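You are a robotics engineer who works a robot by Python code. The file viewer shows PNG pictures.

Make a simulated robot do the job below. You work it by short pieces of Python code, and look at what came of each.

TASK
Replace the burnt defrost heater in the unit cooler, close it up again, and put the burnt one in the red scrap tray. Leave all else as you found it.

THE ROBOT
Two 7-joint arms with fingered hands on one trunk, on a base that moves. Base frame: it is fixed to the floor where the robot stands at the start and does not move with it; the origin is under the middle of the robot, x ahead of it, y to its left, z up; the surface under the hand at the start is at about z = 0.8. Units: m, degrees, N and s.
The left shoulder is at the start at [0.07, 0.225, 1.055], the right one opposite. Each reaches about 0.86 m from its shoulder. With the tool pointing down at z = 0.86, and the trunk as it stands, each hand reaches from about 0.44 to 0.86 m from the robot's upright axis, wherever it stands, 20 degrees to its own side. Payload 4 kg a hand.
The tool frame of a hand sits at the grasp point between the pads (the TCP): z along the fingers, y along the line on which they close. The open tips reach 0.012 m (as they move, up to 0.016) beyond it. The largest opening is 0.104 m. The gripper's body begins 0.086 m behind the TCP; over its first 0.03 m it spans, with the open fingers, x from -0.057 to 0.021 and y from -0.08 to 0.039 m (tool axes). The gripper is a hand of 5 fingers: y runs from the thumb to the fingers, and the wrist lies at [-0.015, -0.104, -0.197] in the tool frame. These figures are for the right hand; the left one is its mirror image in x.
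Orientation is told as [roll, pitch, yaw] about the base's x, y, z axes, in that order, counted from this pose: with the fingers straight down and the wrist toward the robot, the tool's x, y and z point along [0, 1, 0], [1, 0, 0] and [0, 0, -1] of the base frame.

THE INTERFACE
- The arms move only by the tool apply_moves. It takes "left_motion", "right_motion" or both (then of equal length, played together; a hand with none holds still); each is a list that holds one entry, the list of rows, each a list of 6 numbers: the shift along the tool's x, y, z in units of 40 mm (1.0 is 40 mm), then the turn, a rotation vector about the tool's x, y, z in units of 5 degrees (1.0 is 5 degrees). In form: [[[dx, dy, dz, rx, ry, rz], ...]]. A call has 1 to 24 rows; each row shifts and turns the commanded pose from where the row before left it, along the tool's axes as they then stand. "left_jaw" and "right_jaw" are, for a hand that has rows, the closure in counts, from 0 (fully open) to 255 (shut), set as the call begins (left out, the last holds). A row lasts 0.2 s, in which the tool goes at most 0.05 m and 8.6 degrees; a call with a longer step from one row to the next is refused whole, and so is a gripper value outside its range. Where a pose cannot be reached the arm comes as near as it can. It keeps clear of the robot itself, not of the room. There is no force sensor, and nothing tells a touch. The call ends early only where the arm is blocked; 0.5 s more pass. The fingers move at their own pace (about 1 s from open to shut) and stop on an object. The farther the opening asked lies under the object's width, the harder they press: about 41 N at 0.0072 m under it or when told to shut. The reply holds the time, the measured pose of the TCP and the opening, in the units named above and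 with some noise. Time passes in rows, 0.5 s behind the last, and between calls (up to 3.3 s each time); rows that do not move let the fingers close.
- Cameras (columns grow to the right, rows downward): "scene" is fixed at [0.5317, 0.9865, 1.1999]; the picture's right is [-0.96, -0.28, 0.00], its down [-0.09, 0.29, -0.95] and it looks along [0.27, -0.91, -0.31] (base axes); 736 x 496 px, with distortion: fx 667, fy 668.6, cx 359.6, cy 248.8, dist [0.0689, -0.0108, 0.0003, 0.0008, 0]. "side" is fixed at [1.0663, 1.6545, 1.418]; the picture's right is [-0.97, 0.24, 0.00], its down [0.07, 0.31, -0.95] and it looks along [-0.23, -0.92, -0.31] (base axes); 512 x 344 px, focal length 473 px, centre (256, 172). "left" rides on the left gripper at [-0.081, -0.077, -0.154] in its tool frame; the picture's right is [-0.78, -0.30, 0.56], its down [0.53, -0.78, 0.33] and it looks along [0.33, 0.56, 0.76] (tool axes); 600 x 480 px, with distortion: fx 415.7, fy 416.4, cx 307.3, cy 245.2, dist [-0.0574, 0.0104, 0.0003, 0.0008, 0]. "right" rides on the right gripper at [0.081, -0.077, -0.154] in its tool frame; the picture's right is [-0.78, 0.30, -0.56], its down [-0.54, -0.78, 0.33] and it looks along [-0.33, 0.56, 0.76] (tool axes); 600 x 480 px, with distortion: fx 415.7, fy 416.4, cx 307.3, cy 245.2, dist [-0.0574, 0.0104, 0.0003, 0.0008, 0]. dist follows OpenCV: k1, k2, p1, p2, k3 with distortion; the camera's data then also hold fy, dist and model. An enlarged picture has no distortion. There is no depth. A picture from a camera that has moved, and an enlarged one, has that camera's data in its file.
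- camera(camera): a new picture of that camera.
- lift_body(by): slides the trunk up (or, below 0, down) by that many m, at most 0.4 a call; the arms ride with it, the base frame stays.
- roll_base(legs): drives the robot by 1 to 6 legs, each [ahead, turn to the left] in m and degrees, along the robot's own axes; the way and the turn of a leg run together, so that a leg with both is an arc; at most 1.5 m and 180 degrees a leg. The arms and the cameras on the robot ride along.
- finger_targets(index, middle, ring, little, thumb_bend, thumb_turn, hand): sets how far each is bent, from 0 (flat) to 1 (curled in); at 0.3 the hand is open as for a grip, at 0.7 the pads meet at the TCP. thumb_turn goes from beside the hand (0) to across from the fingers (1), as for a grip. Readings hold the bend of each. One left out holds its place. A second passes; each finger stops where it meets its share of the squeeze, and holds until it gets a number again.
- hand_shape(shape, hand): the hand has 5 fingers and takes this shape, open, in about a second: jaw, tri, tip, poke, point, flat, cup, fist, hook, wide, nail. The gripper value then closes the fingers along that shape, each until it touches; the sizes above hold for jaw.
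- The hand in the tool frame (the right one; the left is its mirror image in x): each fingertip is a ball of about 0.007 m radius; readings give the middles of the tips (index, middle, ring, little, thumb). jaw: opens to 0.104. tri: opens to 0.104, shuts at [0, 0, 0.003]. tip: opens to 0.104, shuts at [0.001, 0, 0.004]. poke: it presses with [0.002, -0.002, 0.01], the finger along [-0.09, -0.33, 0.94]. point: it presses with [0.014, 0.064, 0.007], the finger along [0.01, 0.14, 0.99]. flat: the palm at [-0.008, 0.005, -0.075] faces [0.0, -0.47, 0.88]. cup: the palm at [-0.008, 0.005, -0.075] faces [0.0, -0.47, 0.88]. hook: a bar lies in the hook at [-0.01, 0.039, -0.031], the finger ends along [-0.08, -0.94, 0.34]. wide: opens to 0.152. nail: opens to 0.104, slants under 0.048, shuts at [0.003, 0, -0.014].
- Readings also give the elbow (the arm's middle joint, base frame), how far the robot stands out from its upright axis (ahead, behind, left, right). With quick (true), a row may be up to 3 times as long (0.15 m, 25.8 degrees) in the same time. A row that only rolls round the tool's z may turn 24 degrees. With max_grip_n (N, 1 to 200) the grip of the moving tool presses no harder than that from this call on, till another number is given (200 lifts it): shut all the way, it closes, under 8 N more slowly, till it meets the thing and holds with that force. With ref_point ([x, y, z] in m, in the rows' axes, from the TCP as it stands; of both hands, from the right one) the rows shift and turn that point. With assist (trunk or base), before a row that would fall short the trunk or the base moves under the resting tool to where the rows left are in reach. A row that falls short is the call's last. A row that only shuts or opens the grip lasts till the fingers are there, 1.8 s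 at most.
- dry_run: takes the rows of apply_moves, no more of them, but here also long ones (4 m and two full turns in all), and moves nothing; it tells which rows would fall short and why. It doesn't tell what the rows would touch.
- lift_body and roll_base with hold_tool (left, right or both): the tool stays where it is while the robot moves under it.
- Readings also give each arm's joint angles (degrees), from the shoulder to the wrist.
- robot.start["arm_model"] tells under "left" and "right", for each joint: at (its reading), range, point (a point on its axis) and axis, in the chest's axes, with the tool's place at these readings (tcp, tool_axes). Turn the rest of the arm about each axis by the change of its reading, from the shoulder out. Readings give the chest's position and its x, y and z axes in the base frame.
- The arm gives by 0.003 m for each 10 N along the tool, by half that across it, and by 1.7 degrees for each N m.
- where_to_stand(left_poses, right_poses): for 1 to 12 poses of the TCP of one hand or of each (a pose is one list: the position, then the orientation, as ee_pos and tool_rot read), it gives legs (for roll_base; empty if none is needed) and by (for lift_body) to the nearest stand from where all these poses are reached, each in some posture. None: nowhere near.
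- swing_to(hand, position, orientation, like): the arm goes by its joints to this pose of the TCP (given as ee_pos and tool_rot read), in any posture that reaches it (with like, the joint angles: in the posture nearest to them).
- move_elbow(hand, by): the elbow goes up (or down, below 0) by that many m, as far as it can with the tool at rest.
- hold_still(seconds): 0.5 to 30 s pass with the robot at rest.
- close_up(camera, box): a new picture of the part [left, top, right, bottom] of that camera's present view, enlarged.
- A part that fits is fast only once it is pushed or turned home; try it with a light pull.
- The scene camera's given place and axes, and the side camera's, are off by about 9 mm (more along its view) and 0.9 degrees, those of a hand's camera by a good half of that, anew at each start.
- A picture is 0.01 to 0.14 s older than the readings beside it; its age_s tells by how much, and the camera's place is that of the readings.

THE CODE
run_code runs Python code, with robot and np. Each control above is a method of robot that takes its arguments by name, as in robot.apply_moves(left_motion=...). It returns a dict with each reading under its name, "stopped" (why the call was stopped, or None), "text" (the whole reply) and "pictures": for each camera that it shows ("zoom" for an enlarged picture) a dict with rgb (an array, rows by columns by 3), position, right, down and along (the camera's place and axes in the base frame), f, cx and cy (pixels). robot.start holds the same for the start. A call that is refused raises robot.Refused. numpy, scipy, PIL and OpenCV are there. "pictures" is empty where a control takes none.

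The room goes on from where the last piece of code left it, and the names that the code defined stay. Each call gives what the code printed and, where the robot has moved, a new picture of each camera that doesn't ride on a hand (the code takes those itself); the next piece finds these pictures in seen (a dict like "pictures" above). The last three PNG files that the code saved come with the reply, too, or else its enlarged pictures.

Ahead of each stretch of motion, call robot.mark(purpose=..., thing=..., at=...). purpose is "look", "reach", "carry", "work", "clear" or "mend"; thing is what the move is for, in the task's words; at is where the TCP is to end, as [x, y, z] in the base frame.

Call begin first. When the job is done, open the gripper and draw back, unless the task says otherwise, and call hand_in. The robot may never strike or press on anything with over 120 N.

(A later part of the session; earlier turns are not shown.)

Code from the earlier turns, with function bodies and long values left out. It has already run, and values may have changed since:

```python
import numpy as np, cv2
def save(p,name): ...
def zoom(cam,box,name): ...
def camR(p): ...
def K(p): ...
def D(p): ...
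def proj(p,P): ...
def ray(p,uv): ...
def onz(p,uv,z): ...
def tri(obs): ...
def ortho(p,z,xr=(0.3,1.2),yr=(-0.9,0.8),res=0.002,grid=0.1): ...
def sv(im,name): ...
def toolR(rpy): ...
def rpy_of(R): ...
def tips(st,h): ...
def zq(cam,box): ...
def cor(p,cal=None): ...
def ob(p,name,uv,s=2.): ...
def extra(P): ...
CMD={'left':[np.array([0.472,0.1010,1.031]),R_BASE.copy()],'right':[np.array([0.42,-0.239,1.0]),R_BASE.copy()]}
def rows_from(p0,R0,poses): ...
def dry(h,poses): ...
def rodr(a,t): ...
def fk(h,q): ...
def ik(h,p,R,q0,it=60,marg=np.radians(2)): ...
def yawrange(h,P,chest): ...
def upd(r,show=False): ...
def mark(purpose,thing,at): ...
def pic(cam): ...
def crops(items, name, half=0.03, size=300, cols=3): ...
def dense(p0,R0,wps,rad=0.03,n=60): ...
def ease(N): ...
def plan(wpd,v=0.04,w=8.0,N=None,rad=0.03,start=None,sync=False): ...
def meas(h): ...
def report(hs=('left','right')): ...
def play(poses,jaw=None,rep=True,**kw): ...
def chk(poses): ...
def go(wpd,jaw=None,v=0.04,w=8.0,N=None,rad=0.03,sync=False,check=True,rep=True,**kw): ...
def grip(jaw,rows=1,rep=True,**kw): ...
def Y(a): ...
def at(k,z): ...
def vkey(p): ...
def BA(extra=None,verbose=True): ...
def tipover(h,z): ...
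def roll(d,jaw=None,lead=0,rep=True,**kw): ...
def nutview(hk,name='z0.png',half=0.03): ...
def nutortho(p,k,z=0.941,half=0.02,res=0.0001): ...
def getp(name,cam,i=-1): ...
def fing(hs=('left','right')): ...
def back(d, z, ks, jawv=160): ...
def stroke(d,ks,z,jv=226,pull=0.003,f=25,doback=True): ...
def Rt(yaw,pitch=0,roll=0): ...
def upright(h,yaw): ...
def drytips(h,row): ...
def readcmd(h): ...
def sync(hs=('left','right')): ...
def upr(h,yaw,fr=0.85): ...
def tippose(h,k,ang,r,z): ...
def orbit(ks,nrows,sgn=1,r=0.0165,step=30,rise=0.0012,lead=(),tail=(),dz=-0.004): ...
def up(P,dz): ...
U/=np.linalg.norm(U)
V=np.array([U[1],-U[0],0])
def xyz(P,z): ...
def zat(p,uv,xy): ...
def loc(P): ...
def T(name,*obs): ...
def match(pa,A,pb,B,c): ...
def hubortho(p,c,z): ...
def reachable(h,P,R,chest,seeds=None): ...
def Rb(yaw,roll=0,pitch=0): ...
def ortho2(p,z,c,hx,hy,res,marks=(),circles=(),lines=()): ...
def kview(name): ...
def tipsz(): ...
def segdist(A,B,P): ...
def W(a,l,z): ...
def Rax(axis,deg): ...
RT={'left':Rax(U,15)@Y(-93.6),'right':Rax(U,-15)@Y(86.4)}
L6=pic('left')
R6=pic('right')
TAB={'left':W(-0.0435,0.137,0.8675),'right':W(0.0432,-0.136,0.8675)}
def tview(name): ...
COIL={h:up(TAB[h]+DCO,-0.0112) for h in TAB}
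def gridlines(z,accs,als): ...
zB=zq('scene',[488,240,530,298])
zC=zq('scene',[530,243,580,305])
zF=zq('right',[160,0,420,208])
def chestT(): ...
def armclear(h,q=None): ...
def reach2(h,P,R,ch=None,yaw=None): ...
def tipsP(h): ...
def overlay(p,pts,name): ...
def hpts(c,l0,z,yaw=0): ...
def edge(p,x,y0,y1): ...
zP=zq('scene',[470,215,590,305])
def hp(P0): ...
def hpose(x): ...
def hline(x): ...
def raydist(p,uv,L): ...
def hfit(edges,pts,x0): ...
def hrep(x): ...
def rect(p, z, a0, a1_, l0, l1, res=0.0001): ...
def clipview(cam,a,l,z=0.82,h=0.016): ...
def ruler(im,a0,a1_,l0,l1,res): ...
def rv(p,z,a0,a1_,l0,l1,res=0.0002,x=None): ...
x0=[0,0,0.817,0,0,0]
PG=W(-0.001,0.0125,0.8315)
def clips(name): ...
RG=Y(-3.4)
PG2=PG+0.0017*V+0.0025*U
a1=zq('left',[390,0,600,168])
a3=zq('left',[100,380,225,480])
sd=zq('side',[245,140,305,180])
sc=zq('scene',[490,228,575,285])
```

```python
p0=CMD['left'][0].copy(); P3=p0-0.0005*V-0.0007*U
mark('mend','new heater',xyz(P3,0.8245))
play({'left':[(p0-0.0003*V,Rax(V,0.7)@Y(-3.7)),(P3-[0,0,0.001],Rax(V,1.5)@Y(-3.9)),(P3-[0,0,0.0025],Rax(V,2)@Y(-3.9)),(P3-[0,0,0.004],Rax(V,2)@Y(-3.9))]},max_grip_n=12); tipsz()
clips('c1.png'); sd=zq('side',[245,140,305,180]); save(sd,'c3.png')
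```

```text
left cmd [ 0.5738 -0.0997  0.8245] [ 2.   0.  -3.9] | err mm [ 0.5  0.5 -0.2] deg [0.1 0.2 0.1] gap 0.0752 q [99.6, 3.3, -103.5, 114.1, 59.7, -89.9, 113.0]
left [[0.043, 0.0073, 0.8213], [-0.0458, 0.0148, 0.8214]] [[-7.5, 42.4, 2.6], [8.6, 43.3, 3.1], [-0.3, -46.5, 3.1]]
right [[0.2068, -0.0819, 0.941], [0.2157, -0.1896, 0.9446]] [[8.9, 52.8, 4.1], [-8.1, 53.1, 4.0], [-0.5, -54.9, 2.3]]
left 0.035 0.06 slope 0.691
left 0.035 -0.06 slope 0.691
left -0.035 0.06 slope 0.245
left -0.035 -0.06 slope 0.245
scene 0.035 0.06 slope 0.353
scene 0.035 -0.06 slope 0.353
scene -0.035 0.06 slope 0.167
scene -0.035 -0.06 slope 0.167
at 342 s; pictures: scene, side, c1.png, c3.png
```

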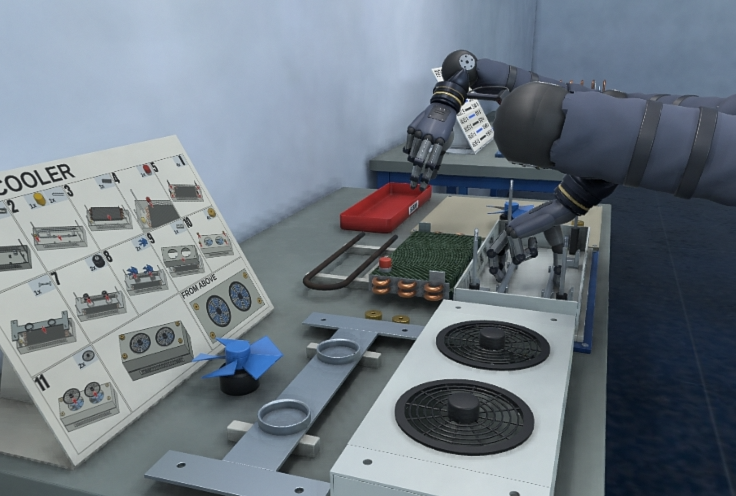

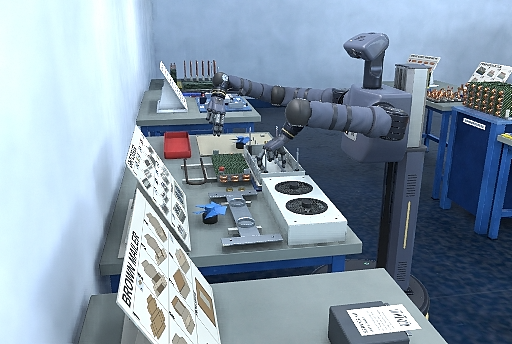

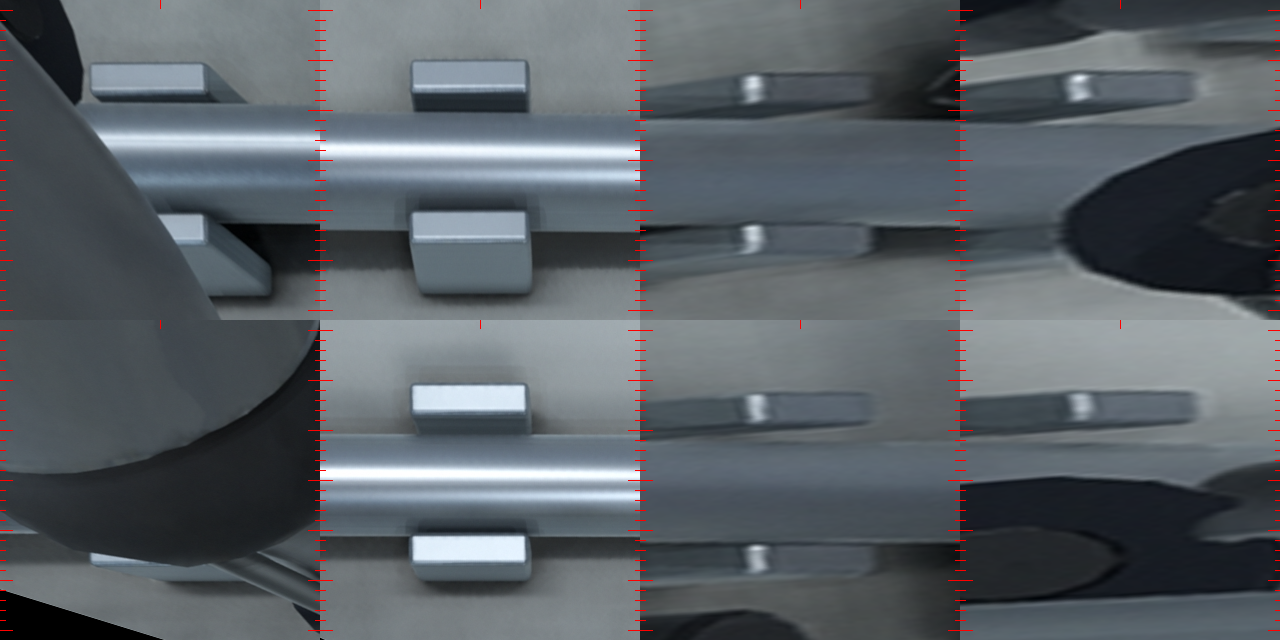

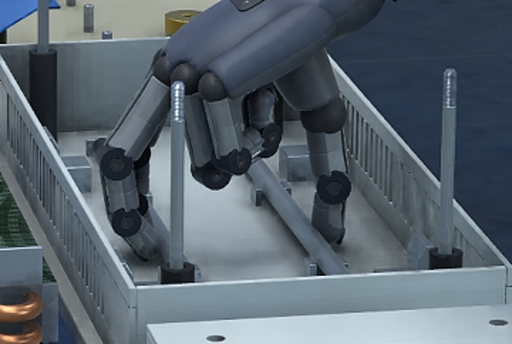

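```python
a1=zq('left',[390,0,600,200]); a3=zq('left',[100,380,225,480])
sv(rv(a1,0.818,0.01,0.06,-0.16,-0.04,0.0001),'c3.png'); sv(rv(a3,0.8185,-0.055,0.02,0.09,0.2,0.00015,x=x0),'c2.png')
sv(rv(zF,0.821,0.27,0.37,-0.17,0.18,0.0003),'c1.png')
```

```text
at 342 s; pictures: c3.png, c2.png, c1.png
```

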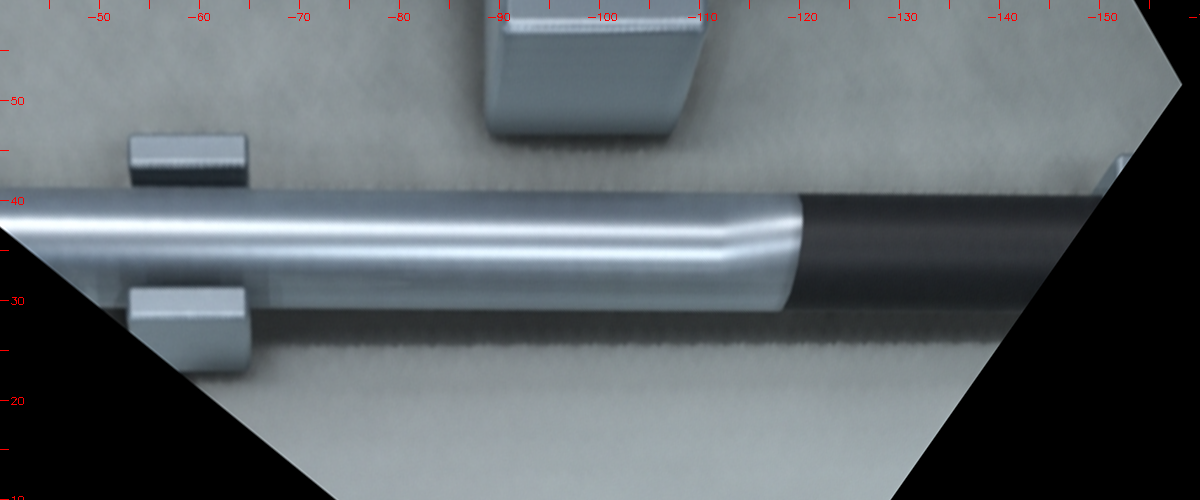

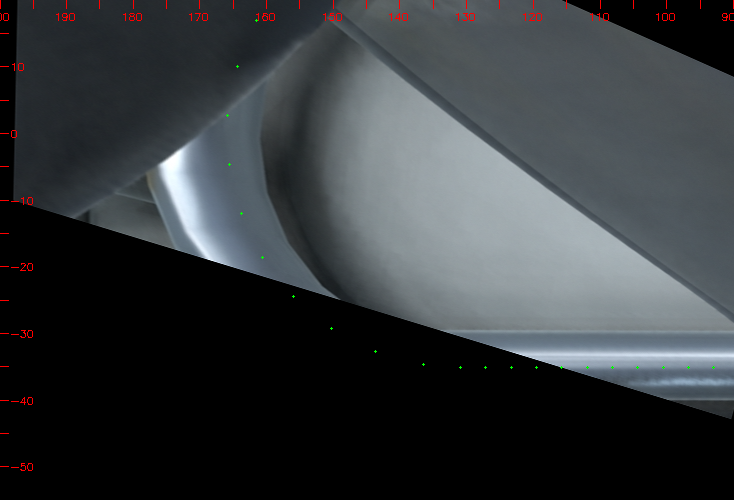

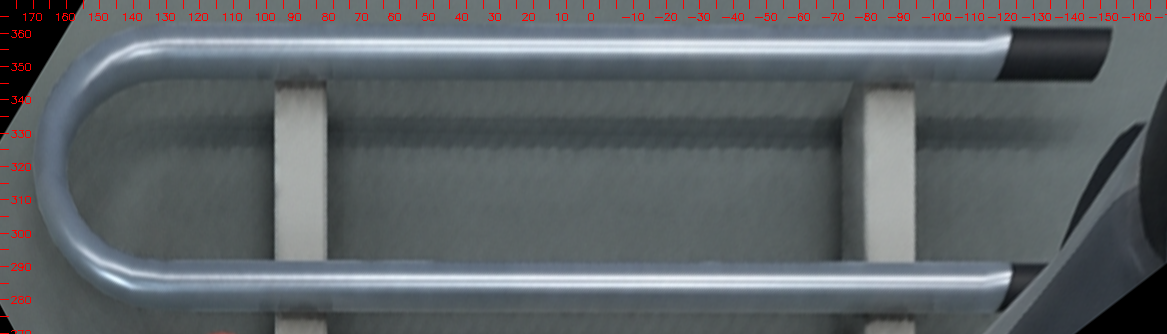

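```python
p0,R0=CMD['left']; HOVL=up(COIL['left'],0.075)
mark('clear','new heater',xyz(p0,0.93))
grip({'left':35},rows=2,rep=False)
mark('reach','coil',HOVL)
go({'left':[(xyz(p0,0.955),Y(-12),0.04),(W(0.10,0.10,0.965),Rax(U,10)@Y(-65),0.04),(HOVL,RT['left'])]},v=0.035,w=8)
for h in ('left','right'): upd(robot.hand_shape(shape='tip',hand=h))
print(armclear('left'))
zS=zq('scene',[470,215,590,305]); save(zS,'z1.png'); L17=pic('left'); R17=pic('right')
sv(np.hstack([L17['rgb'],R17['rgb']]).astype(np.uint8),'z2.png')
```

```text
left cmd [0.7076 0.0148 0.9313] [-15.    0.  -93.6] | err mm [0.6 2.4 2. ] deg [-0.4  0.2 -0.1] gap 0.0906 q [88.3, 24.6, -74.2, 68.3, 119.0, -86.0, -39.3]
('elbow', array([0.5564, 0.3219, 1.0489]), 'wrist', array([0.78  , 0.118 , 1.1188]), {'FL': np.float64(0.207), 'NL': np.float64(0.249), 'FR': np.float64(0.476), 'NR': np.float64(0.523)})
(name)
at 349 s; pictures: scene, side, z1.png, z2.png
```

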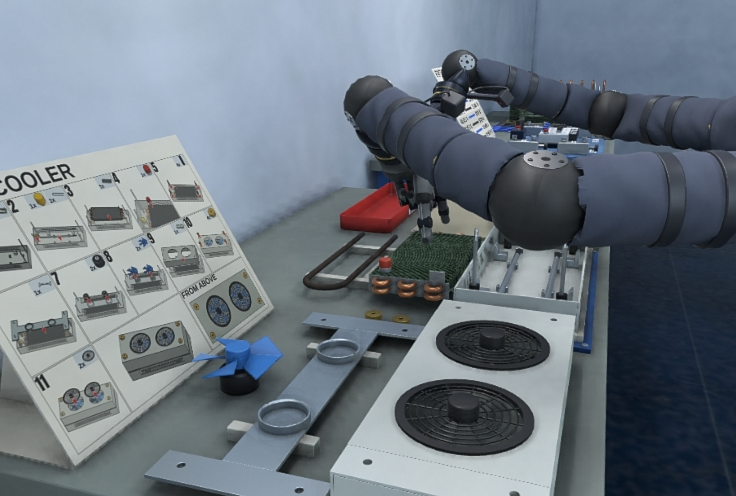

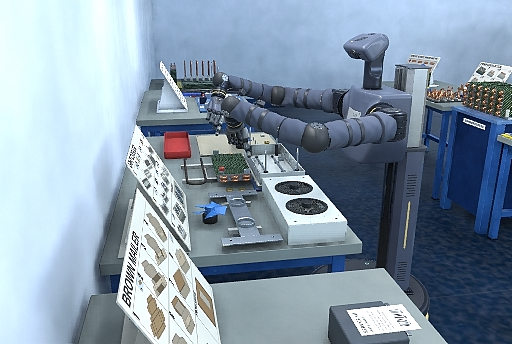

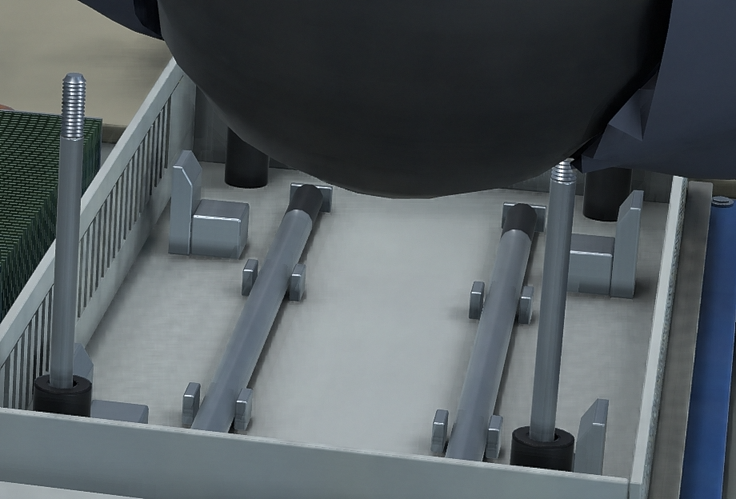

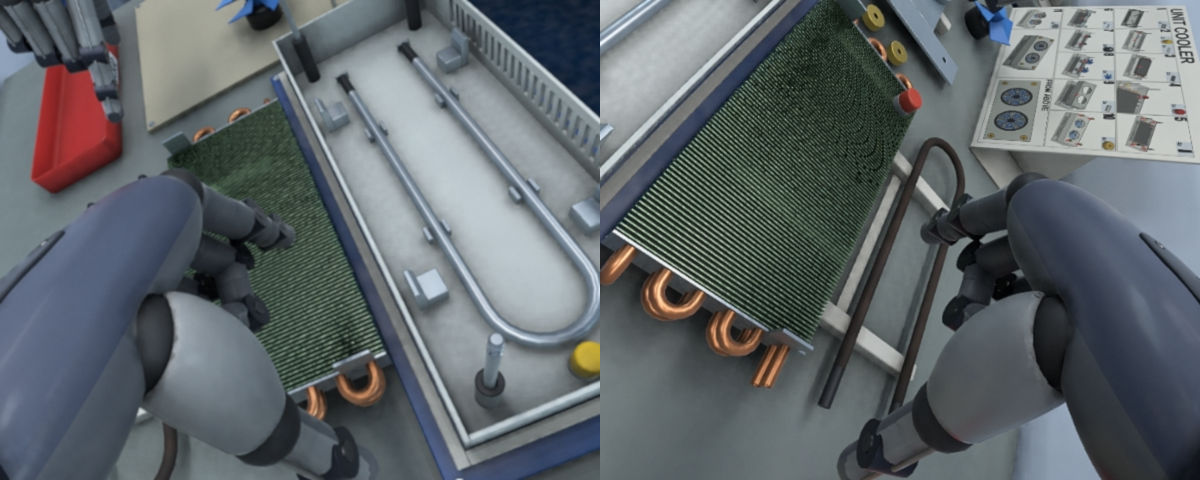

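```python
zB2=zq('scene',[488,240,530,298]); zC2=zq('scene',[530,243,580,305])
sv(np.vstack([np.hstack([zB['rgb'][:,200:560],zB2['rgb'][:,200:560]]),np.hstack([zC['rgb'][:,200:560],zC2['rgb'][:,200:560]])]).astype(np.uint8),'c1.png')
tl=zq('left',[300,310,420,406]); tr=zq('right',[130,290,250,386])
im=[]
for p,h in ((tl,'left'),(tr,'right')):
    q=loc(COIL[h]); print(h,q)
    im.append(rv(p,0.8598,q[0]-0.025,q[0]+0.025,q[1]-0.025,q[1]+0.025,0.0001))
sv(np.hstack(im),'c2.png'); sv(np.hstack([tl['rgb'],tr['rgb']]).astype(np.uint8),'c3.png')
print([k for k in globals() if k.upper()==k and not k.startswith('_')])
```

```text
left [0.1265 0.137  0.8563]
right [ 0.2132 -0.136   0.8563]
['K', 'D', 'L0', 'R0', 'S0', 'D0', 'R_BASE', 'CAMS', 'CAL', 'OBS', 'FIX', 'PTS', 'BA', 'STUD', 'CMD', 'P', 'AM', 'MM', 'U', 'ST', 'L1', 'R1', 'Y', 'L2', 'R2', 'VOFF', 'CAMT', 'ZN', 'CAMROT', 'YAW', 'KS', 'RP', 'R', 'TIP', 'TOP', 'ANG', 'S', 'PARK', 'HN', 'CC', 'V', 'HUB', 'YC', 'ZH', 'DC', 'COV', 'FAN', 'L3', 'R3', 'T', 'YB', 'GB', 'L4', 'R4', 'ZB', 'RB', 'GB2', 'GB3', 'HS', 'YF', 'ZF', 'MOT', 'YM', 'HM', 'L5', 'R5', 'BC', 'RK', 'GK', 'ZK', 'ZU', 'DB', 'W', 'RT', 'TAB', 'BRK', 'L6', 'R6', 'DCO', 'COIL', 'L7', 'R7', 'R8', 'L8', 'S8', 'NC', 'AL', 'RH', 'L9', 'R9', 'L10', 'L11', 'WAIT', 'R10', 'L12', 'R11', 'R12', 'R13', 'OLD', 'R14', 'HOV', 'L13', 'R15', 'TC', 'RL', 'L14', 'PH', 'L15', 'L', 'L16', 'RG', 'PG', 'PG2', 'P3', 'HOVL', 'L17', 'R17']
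at 352 s; pictures: c1.png, c2.png, c3.png
```

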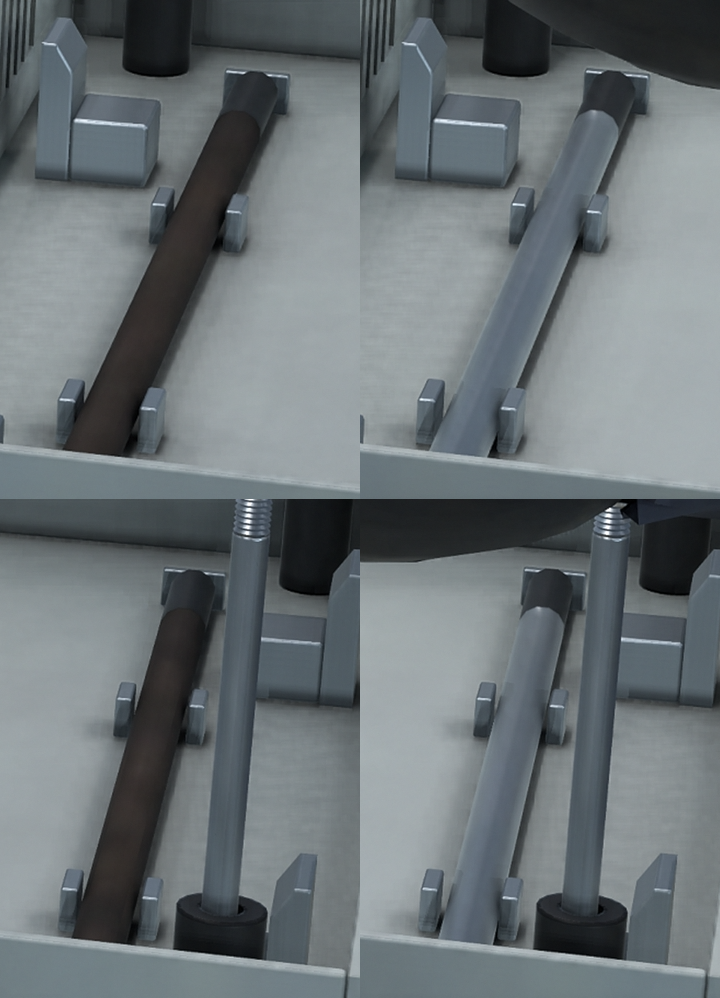

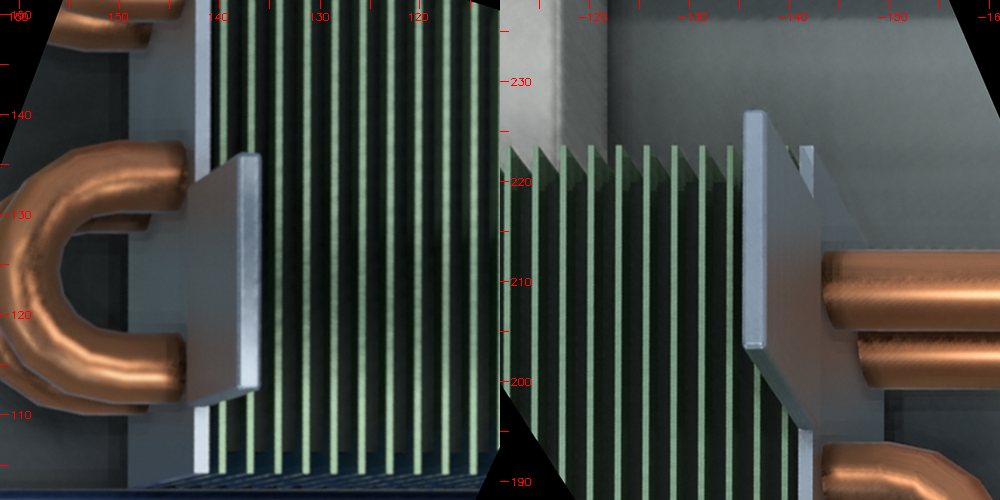

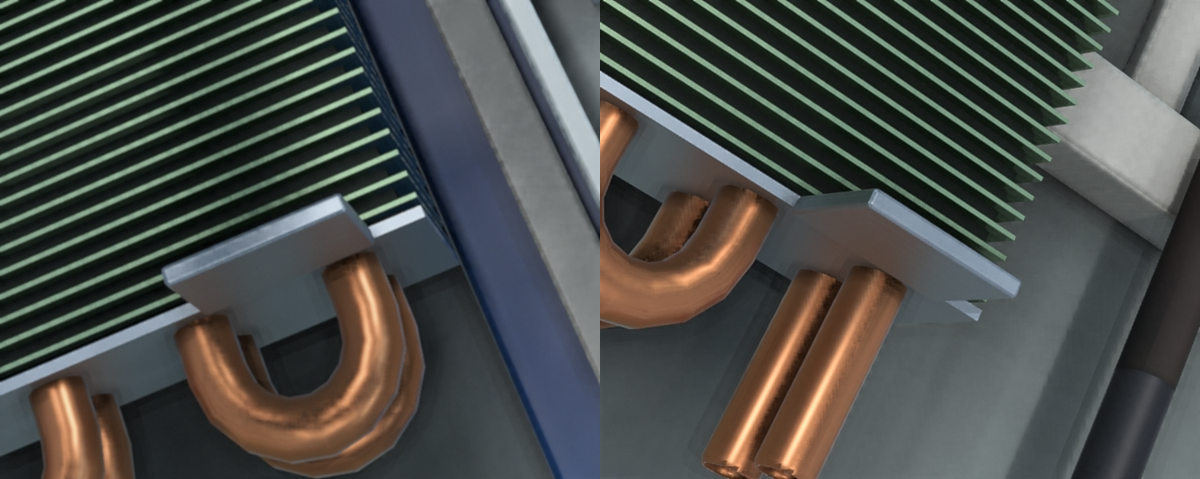

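```python
H2=('left','right')
ps=plan({h:[(COIL[h],RT[h]),(up(COIL[h],0.121),RT[h]),(up(TAB[h],0.11),RT[h]),(TAB[h],RT[h])] for h in H2}); print('whole way',chk(ps))
mark('reach','coil',COIL['left'])
go({h:[(up(COIL[h],0.025),RT[h],0.005),(COIL[h],RT[h])] for h in H2},jaw={h:203 for h in H2},v=[0.025,0.012],w=6,sync=True,max_grip_n=25)
k=tview('k.png'); tipsz()
```

```text
whole way True
left cmd [0.7076 0.0148 0.8563] [-15.    0.  -93.6] | err mm [-0.4  0.7  0.9] deg [-0.2  0.1  0.2] gap 0.0191 q [80.6, 25.1, -75.2, 69.5, 114.7, -80.8, -43.1]
right cmd [ 0.7769 -0.2631  0.8563] [-15.    0.   86.4] | err mm [0.4 0.6 0.8] deg [0.3 0.2 0.2] gap 0.0203 q [78.0, 45.2, -70.2, 73.4, 107.4, -70.5, -72.0]
left [[0.1247, 0.1269, 0.8551], [0.1258, 0.152, 0.8552]] [[-0.8, 10.7, 2.4], [9.1, -4.0, -48.2], [0.3, -14.4, 1.9]]
right [[0.2105, -0.1298, 0.8561], [0.2132, -0.1443, 0.8572]] [[3.2, 5.6, 0.2], [-9.4, -2.7, -49.1], [0.3, -8.9, -0.2]]
at 355 s; pictures: scene, side, k.png
```

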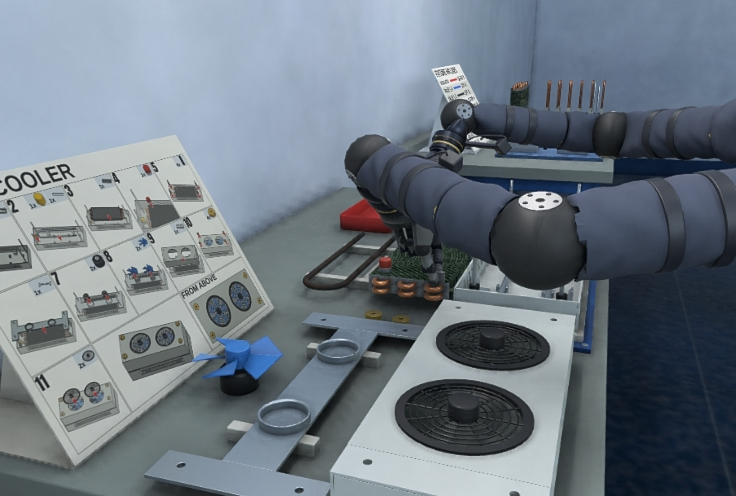

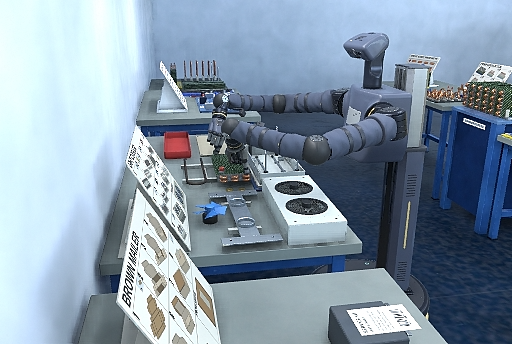

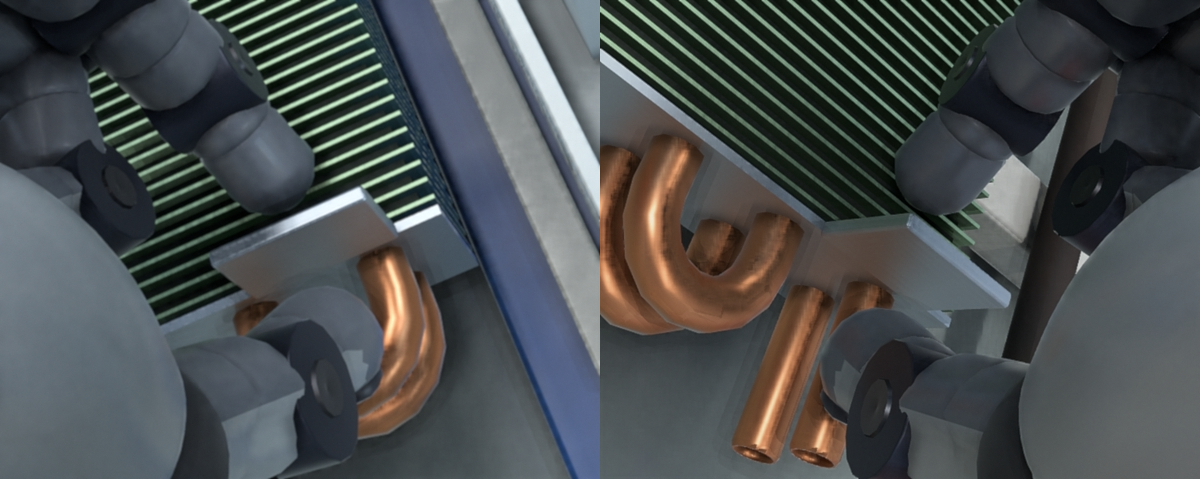

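```python
grip({h:255 for h in H2},rows=2,max_grip_n=25); k0=tview('k0.png')
mark('carry','coil',TAB['left'])
go({h:[(up(COIL[h],0.03),RT[h])] for h in H2},v=0.012,w=6,sync=True)
k1=tview('k1.png'); tipsz(); save(pic('left'),'L18.png')
```

```text
left cmd [0.7076 0.0148 0.8563] [-15.    0.  -93.6] | err mm [-0.3  0.8  1.1] deg [-0.2  0.1  0.2] gap 0.0089 q [80.6, 25.2, -75.2, 69.6, 114.7, -80.8, -43.1]
right cmd [ 0.7769 -0.2631  0.8563] [-15.    0.   86.4] | err mm [0.5 0.1 0.6] deg [0.3 0.2 0.1] gap 0.0084 q [78.0, 45.2, -70.2, 73.3, 107.4, -70.5, -72.0]
left cmd [0.7076 0.0148 0.8863] [-15.    0.  -93.6] | err mm [-0.1  0.6 -1.9] deg [-0.3  0.1  0.2] gap 0.0085 q [83.0, 25.3, -75.0, 69.8, 116.1, -82.2, -41.7]
right cmd [ 0.7769 -0.2631  0.8863] [-15.    0.   86.4] | err mm [ 0.4  0.1 -0. ] deg [0.4 0.2 0.1] gap 0.0084 q [80.3, 44.8, -69.2, 73.0, 107.6, -73.1, -70.5]
left [[0.1234, 0.1331, 0.8834], [0.1253, 0.1435, 0.8836]] [[-2.6, 4.5, 1.8], [8.1, -1.8, -59.1], [-0.8, -5.9, 1.0]]
right [[0.2126, -0.1314, 0.8843], [0.2124, -0.1424, 0.8852]] [[1.4, 4.5, 1.7], [-9.5, -1.6, -58.8], [1.4, -6.5, 0.7]]
at 358 s; pictures: scene, side, k0.png, k1.png, L18.png
```

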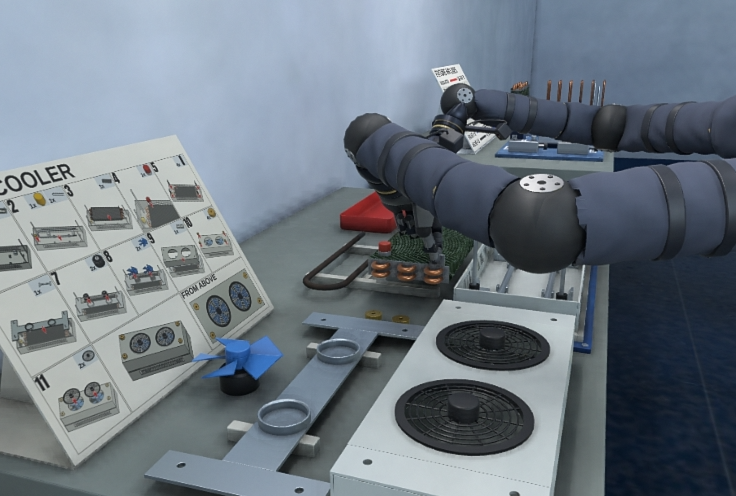

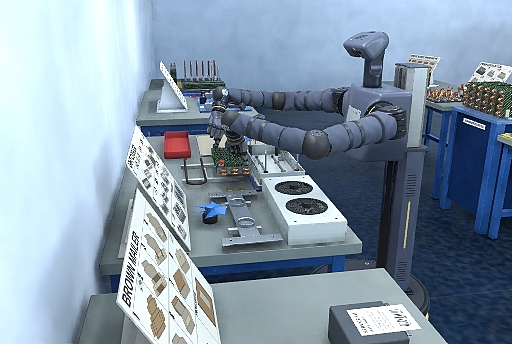

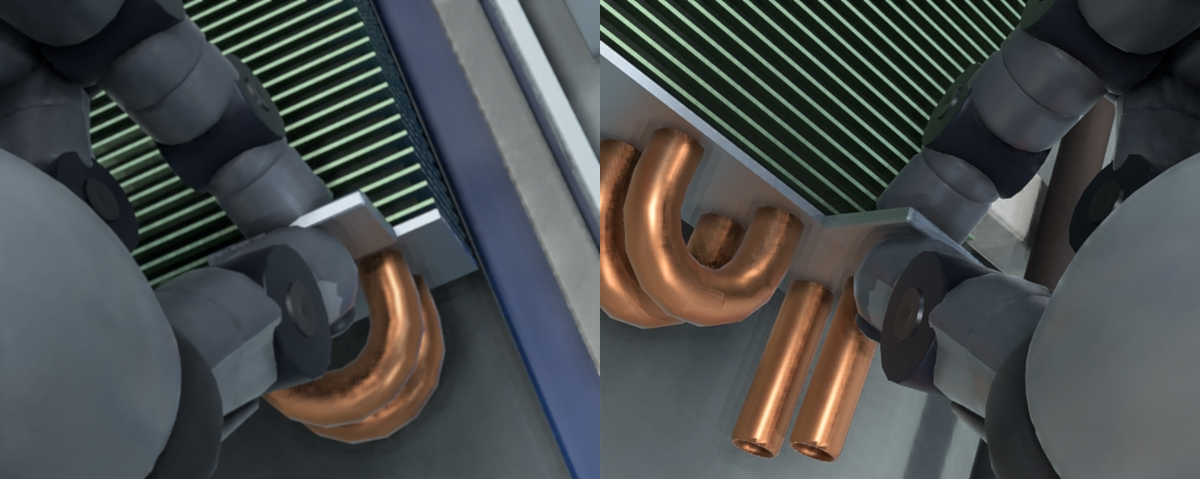

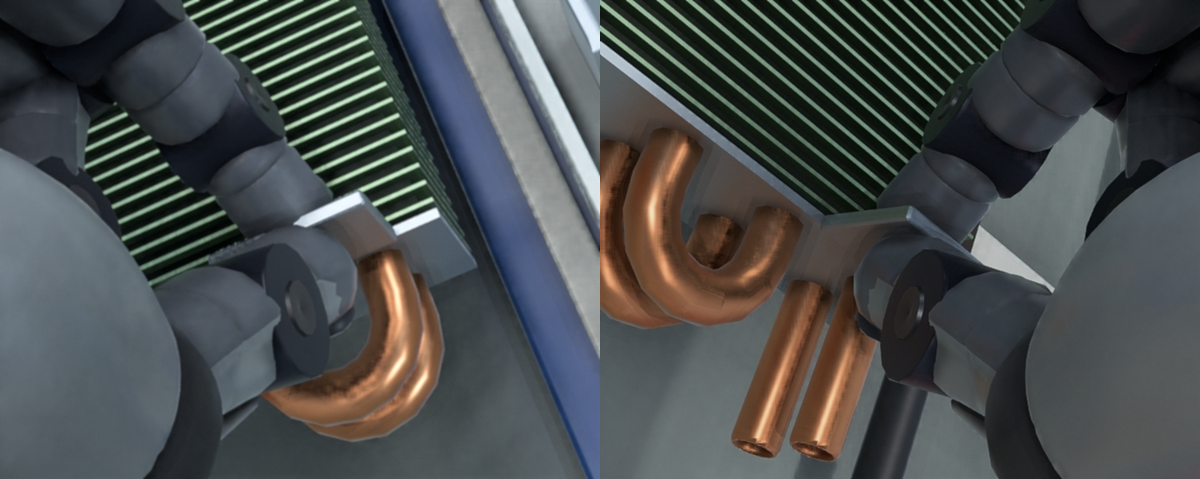

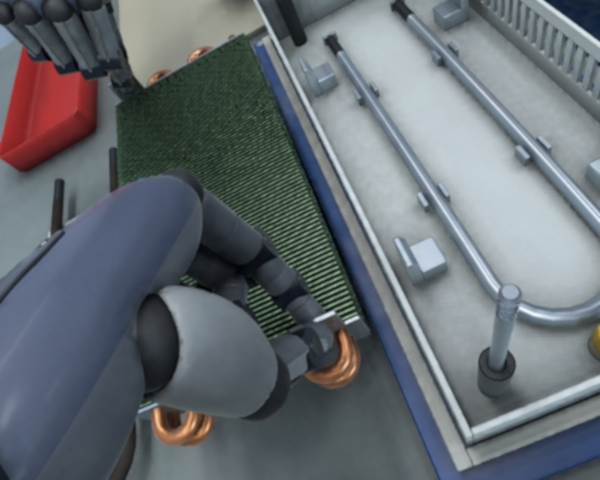

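```python
go({h:[(xyz(COIL[h],0.987),RT[h],0.025),(xyz(TAB[h],0.987),RT[h],0.025),(up(TAB[h],0.024),RT[h])] for h in H2},v=[0.025,0.025,0.02],w=6,sync=True)
k2=tview('k2.png'); L19=pic('left'); R19=pic('right'); sv(np.hstack([L19['rgb'],R19['rgb']]).astype(np.uint8),'z2.png')
sc=zq('scene',[450,215,610,323]); save(sc,'sc.png')
```

```text
left cmd [0.5379 0.0255 0.8915] [-15.    0.  -93.6] | err mm [1.5 2.6 1.5] deg [-0.3  0.1  0.2] gap 0.0078 q [80.4, 42.8, -74.7, 114.3, 112.5, -69.8, -16.9]
right cmd [ 0.6073 -0.2524  0.8915] [-15.    0.   86.4] | err mm [ 1.  -0.4 -0.5] deg [0.4 0.2 0.1] gap 0.0081 q [75.1, 70.3, -67.3, 115.9, 107.8, -64.6, -52.9]
at 362 s; pictures: scene, side, k2.png, z2.png, sc.png
```

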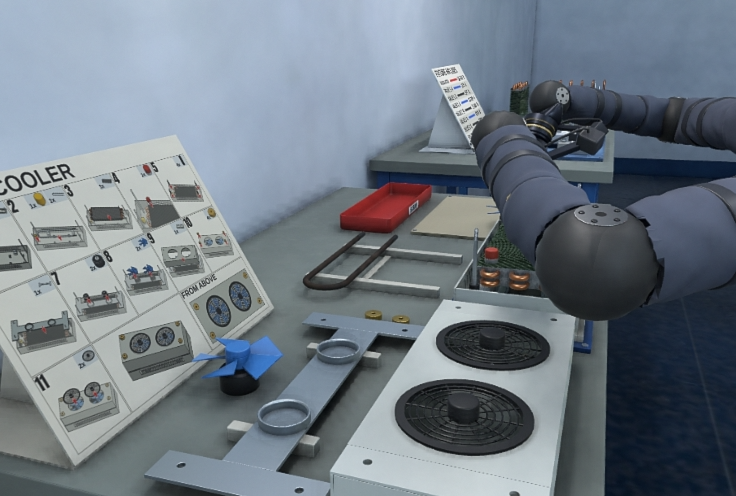

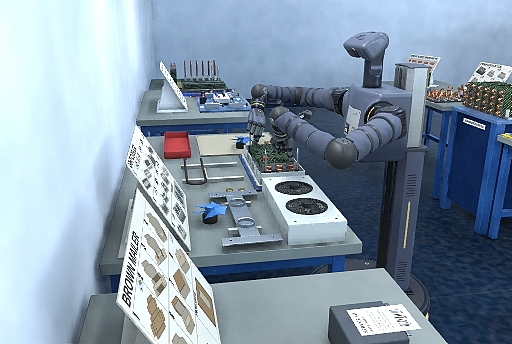

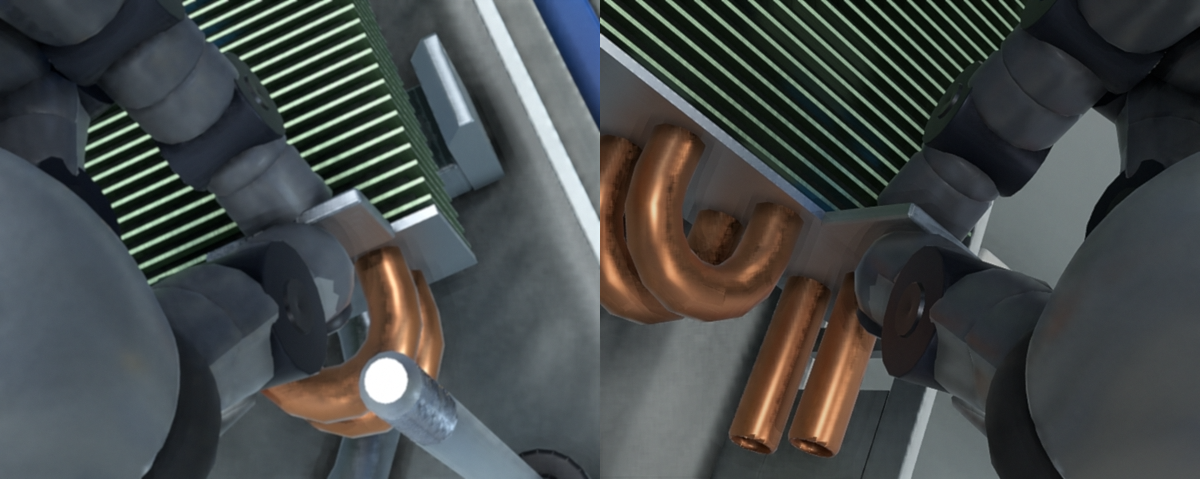

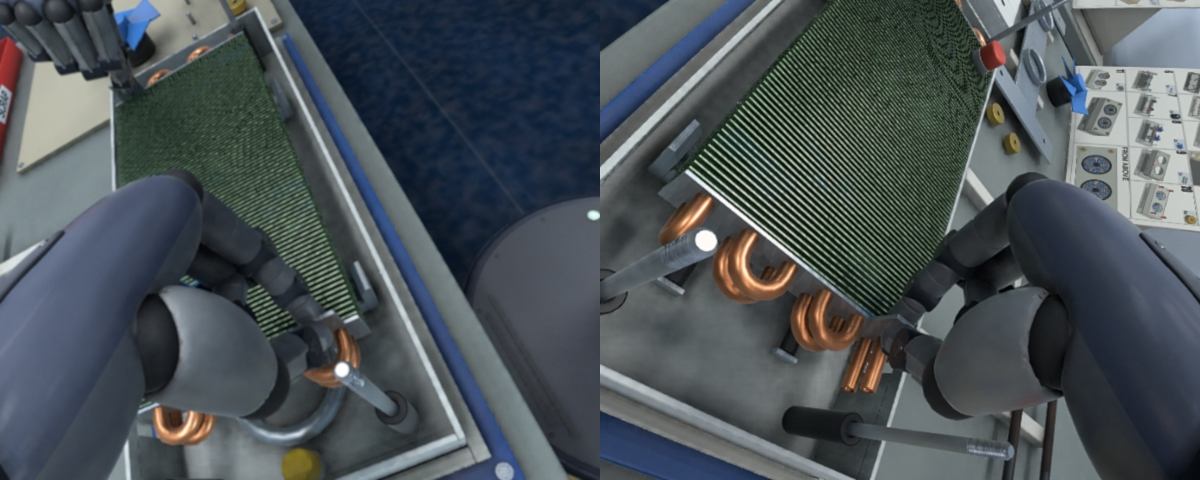

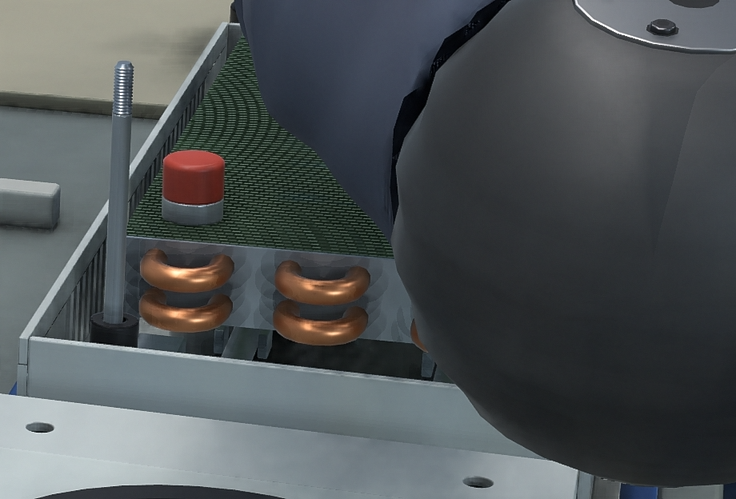

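```python
zr=zq('right',[30,100,150,196]); save(zr,'zr.png')
print('left corner',loc(onz(cor(k2['left']),(437,211),0.877)[0]))
for z in (0.838,0.84,0.842): print('NL guide',z,[loc(onz(cor(k2['left']),uv,z)[0]) for uv in ((432,38),(467,120))])
print('right corner',loc(onz(cor(R19),(87,172),0.877)[0]))
print('scene guide top',zat(cor(zP),(187,151),W(0.0695,-0.109,0)),zat(cor(zP),(601,400),W(-0.0695,0.091,0)))
print('scene guide inner faces',loc(onz(cor(zP),(190,255),0.812)[0]),loc(onz(cor(zP),(612,296),0.812)[0]))
for nm,p in (('L6',L6),('R6',R6)): pass
sv(np.hstack([L6['rgb'],R6['rgb']]).astype(np.uint8),'z2.png')
```

```text
left corner [-0.063   0.1381  0.877 ]
NL guide 0.838 [array([-0.071 ,  0.0895,  0.838 ]), array([-0.0708,  0.1082,  0.838 ])]
NL guide 0.84 [array([-0.0711,  0.0906,  0.84  ]), array([-0.0709,  0.1091,  0.84  ])]
NL guide 0.842 [array([-0.0712,  0.0917,  0.842 ]), array([-0.071 ,  0.1101,  0.842 ])]
right corner [-0.0664 -0.1334  0.877 ]
scene guide top (np.float64(0.8416025835737402), array([0.0014, 0.0001])) (np.float64(0.8415662244913144), array([-0.002 ,  0.0001]))
scene guide inner faces [ 0.0653 -0.0894  0.812 ] [-0.0672 -0.0901  0.812 ]
at 362 s; pictures: zr.png, z2.png
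```

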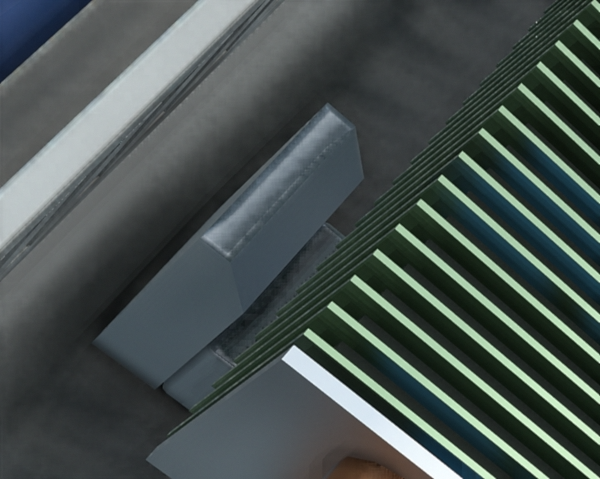

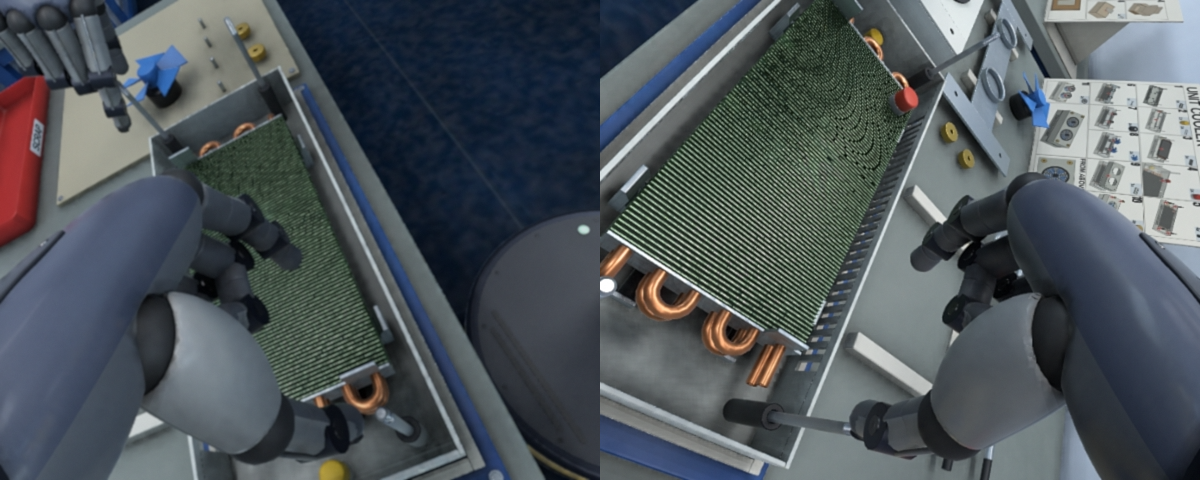

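```python
print('now  R corner',loc(onz(cor(zr),(283,358),0.877)[0]),'guide',[loc(onz(cor(zr),uv,0.8416)[0]) for uv in ((217,248),(340,115))])
ims=[]
for p,z in ((L6,0.853),(L19,0.877)):
    ims.append(np.hstack([rv(p,z,-0.09,-0.04,0.08,0.16,0.0002),rv(p,0.8416,-0.09,-0.04,0.08,0.16,0.0002)]))
for p,z in ((R6,0.853),(R19,0.877)):
    ims.append(np.hstack([rv(p,z,-0.09,-0.04,-0.16,-0.08,0.0002),rv(p,0.8416,-0.09,-0.04,-0.16,-0.08,0.0002)]))
sv(np.vstack([i[:249,:798] for i in ims]),'c1.png')
```

```text
now  R corner [-0.0668 -0.1338  0.877 ] guide [array([-0.0739, -0.1101,  0.8416]), array([-0.074 , -0.0905,  0.8416])]
at 362 s; pictures: c1.png
```

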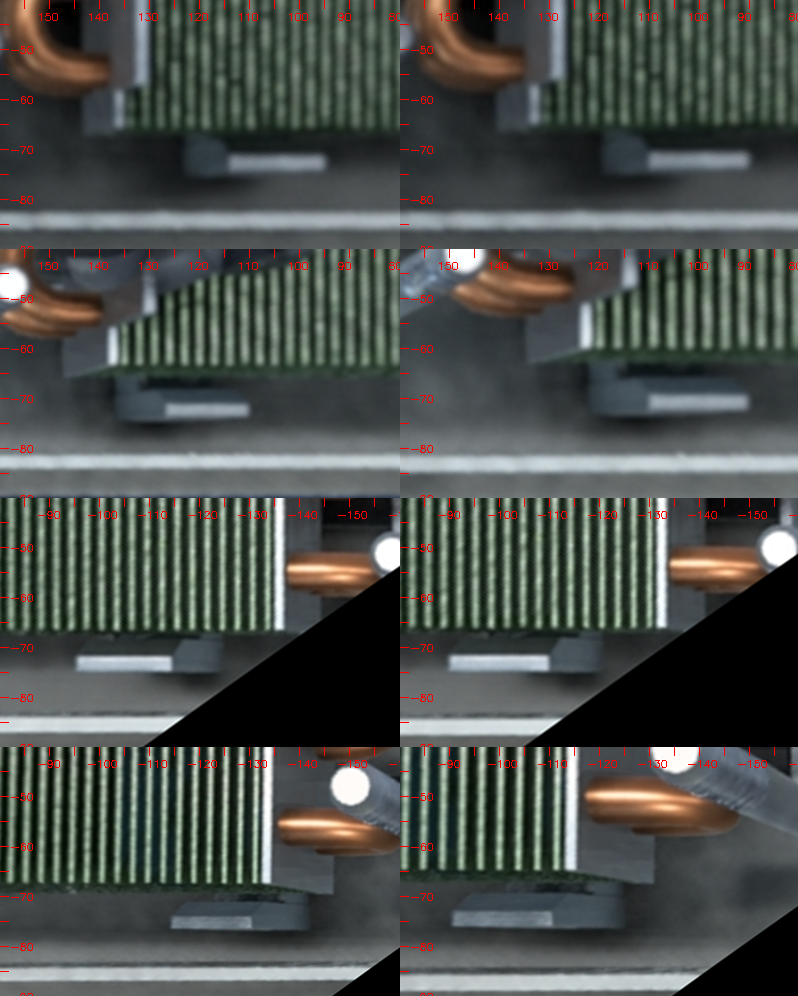

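```python
dd=-0.0007*V-0.002*U; TB2={h:TAB[h]+dd for h in H2}
go({h:[(up(TB2[h],0.018),RT[h],0.002),(up(TB2[h],-0.0012),RT[h])] for h in H2},v=[0.007,0.006],w=6,sync=True)
k3=tview('k3.png'); L20=pic('left'); R20=pic('right')
ims=[np.hstack([rv(L20,0.853,-0.09,-0.04,0.08,0.16,0.0002),rv(L20,0.8416,-0.09,-0.04,0.08,0.16,0.0002)]),np.hstack([rv(R20,0.853,-0.09,-0.04,-0.16,-0.08,0.0002),rv(R20,0.8416,-0.09,-0.04,-0.16,-0.08,0.0002)])]
sv(np.vstack([i[:249,:798] for i in ims]),'c1.png')
```

```text
left cmd [0.5371 0.0236 0.8663] [-15.    0.  -93.6] | err mm [-0.1 -0.3 -0.5] deg [-0.2  0.1  0.2] gap 0.0076 q [79.9, 43.0, -78.4, 114.6, 111.0, -66.4, -18.3]
right cmd [ 0.6065 -0.2544  0.8663] [-15.    0.   86.4] | err mm [-0.3  0.6  0.4] deg [0.3 0.2 0.1] gap 0.0081 q [73.7, 71.1, -70.2, 116.2, 106.6, -61.2, -54.9]
at 364 s; pictures: scene, side, k3.png, c1.png
```

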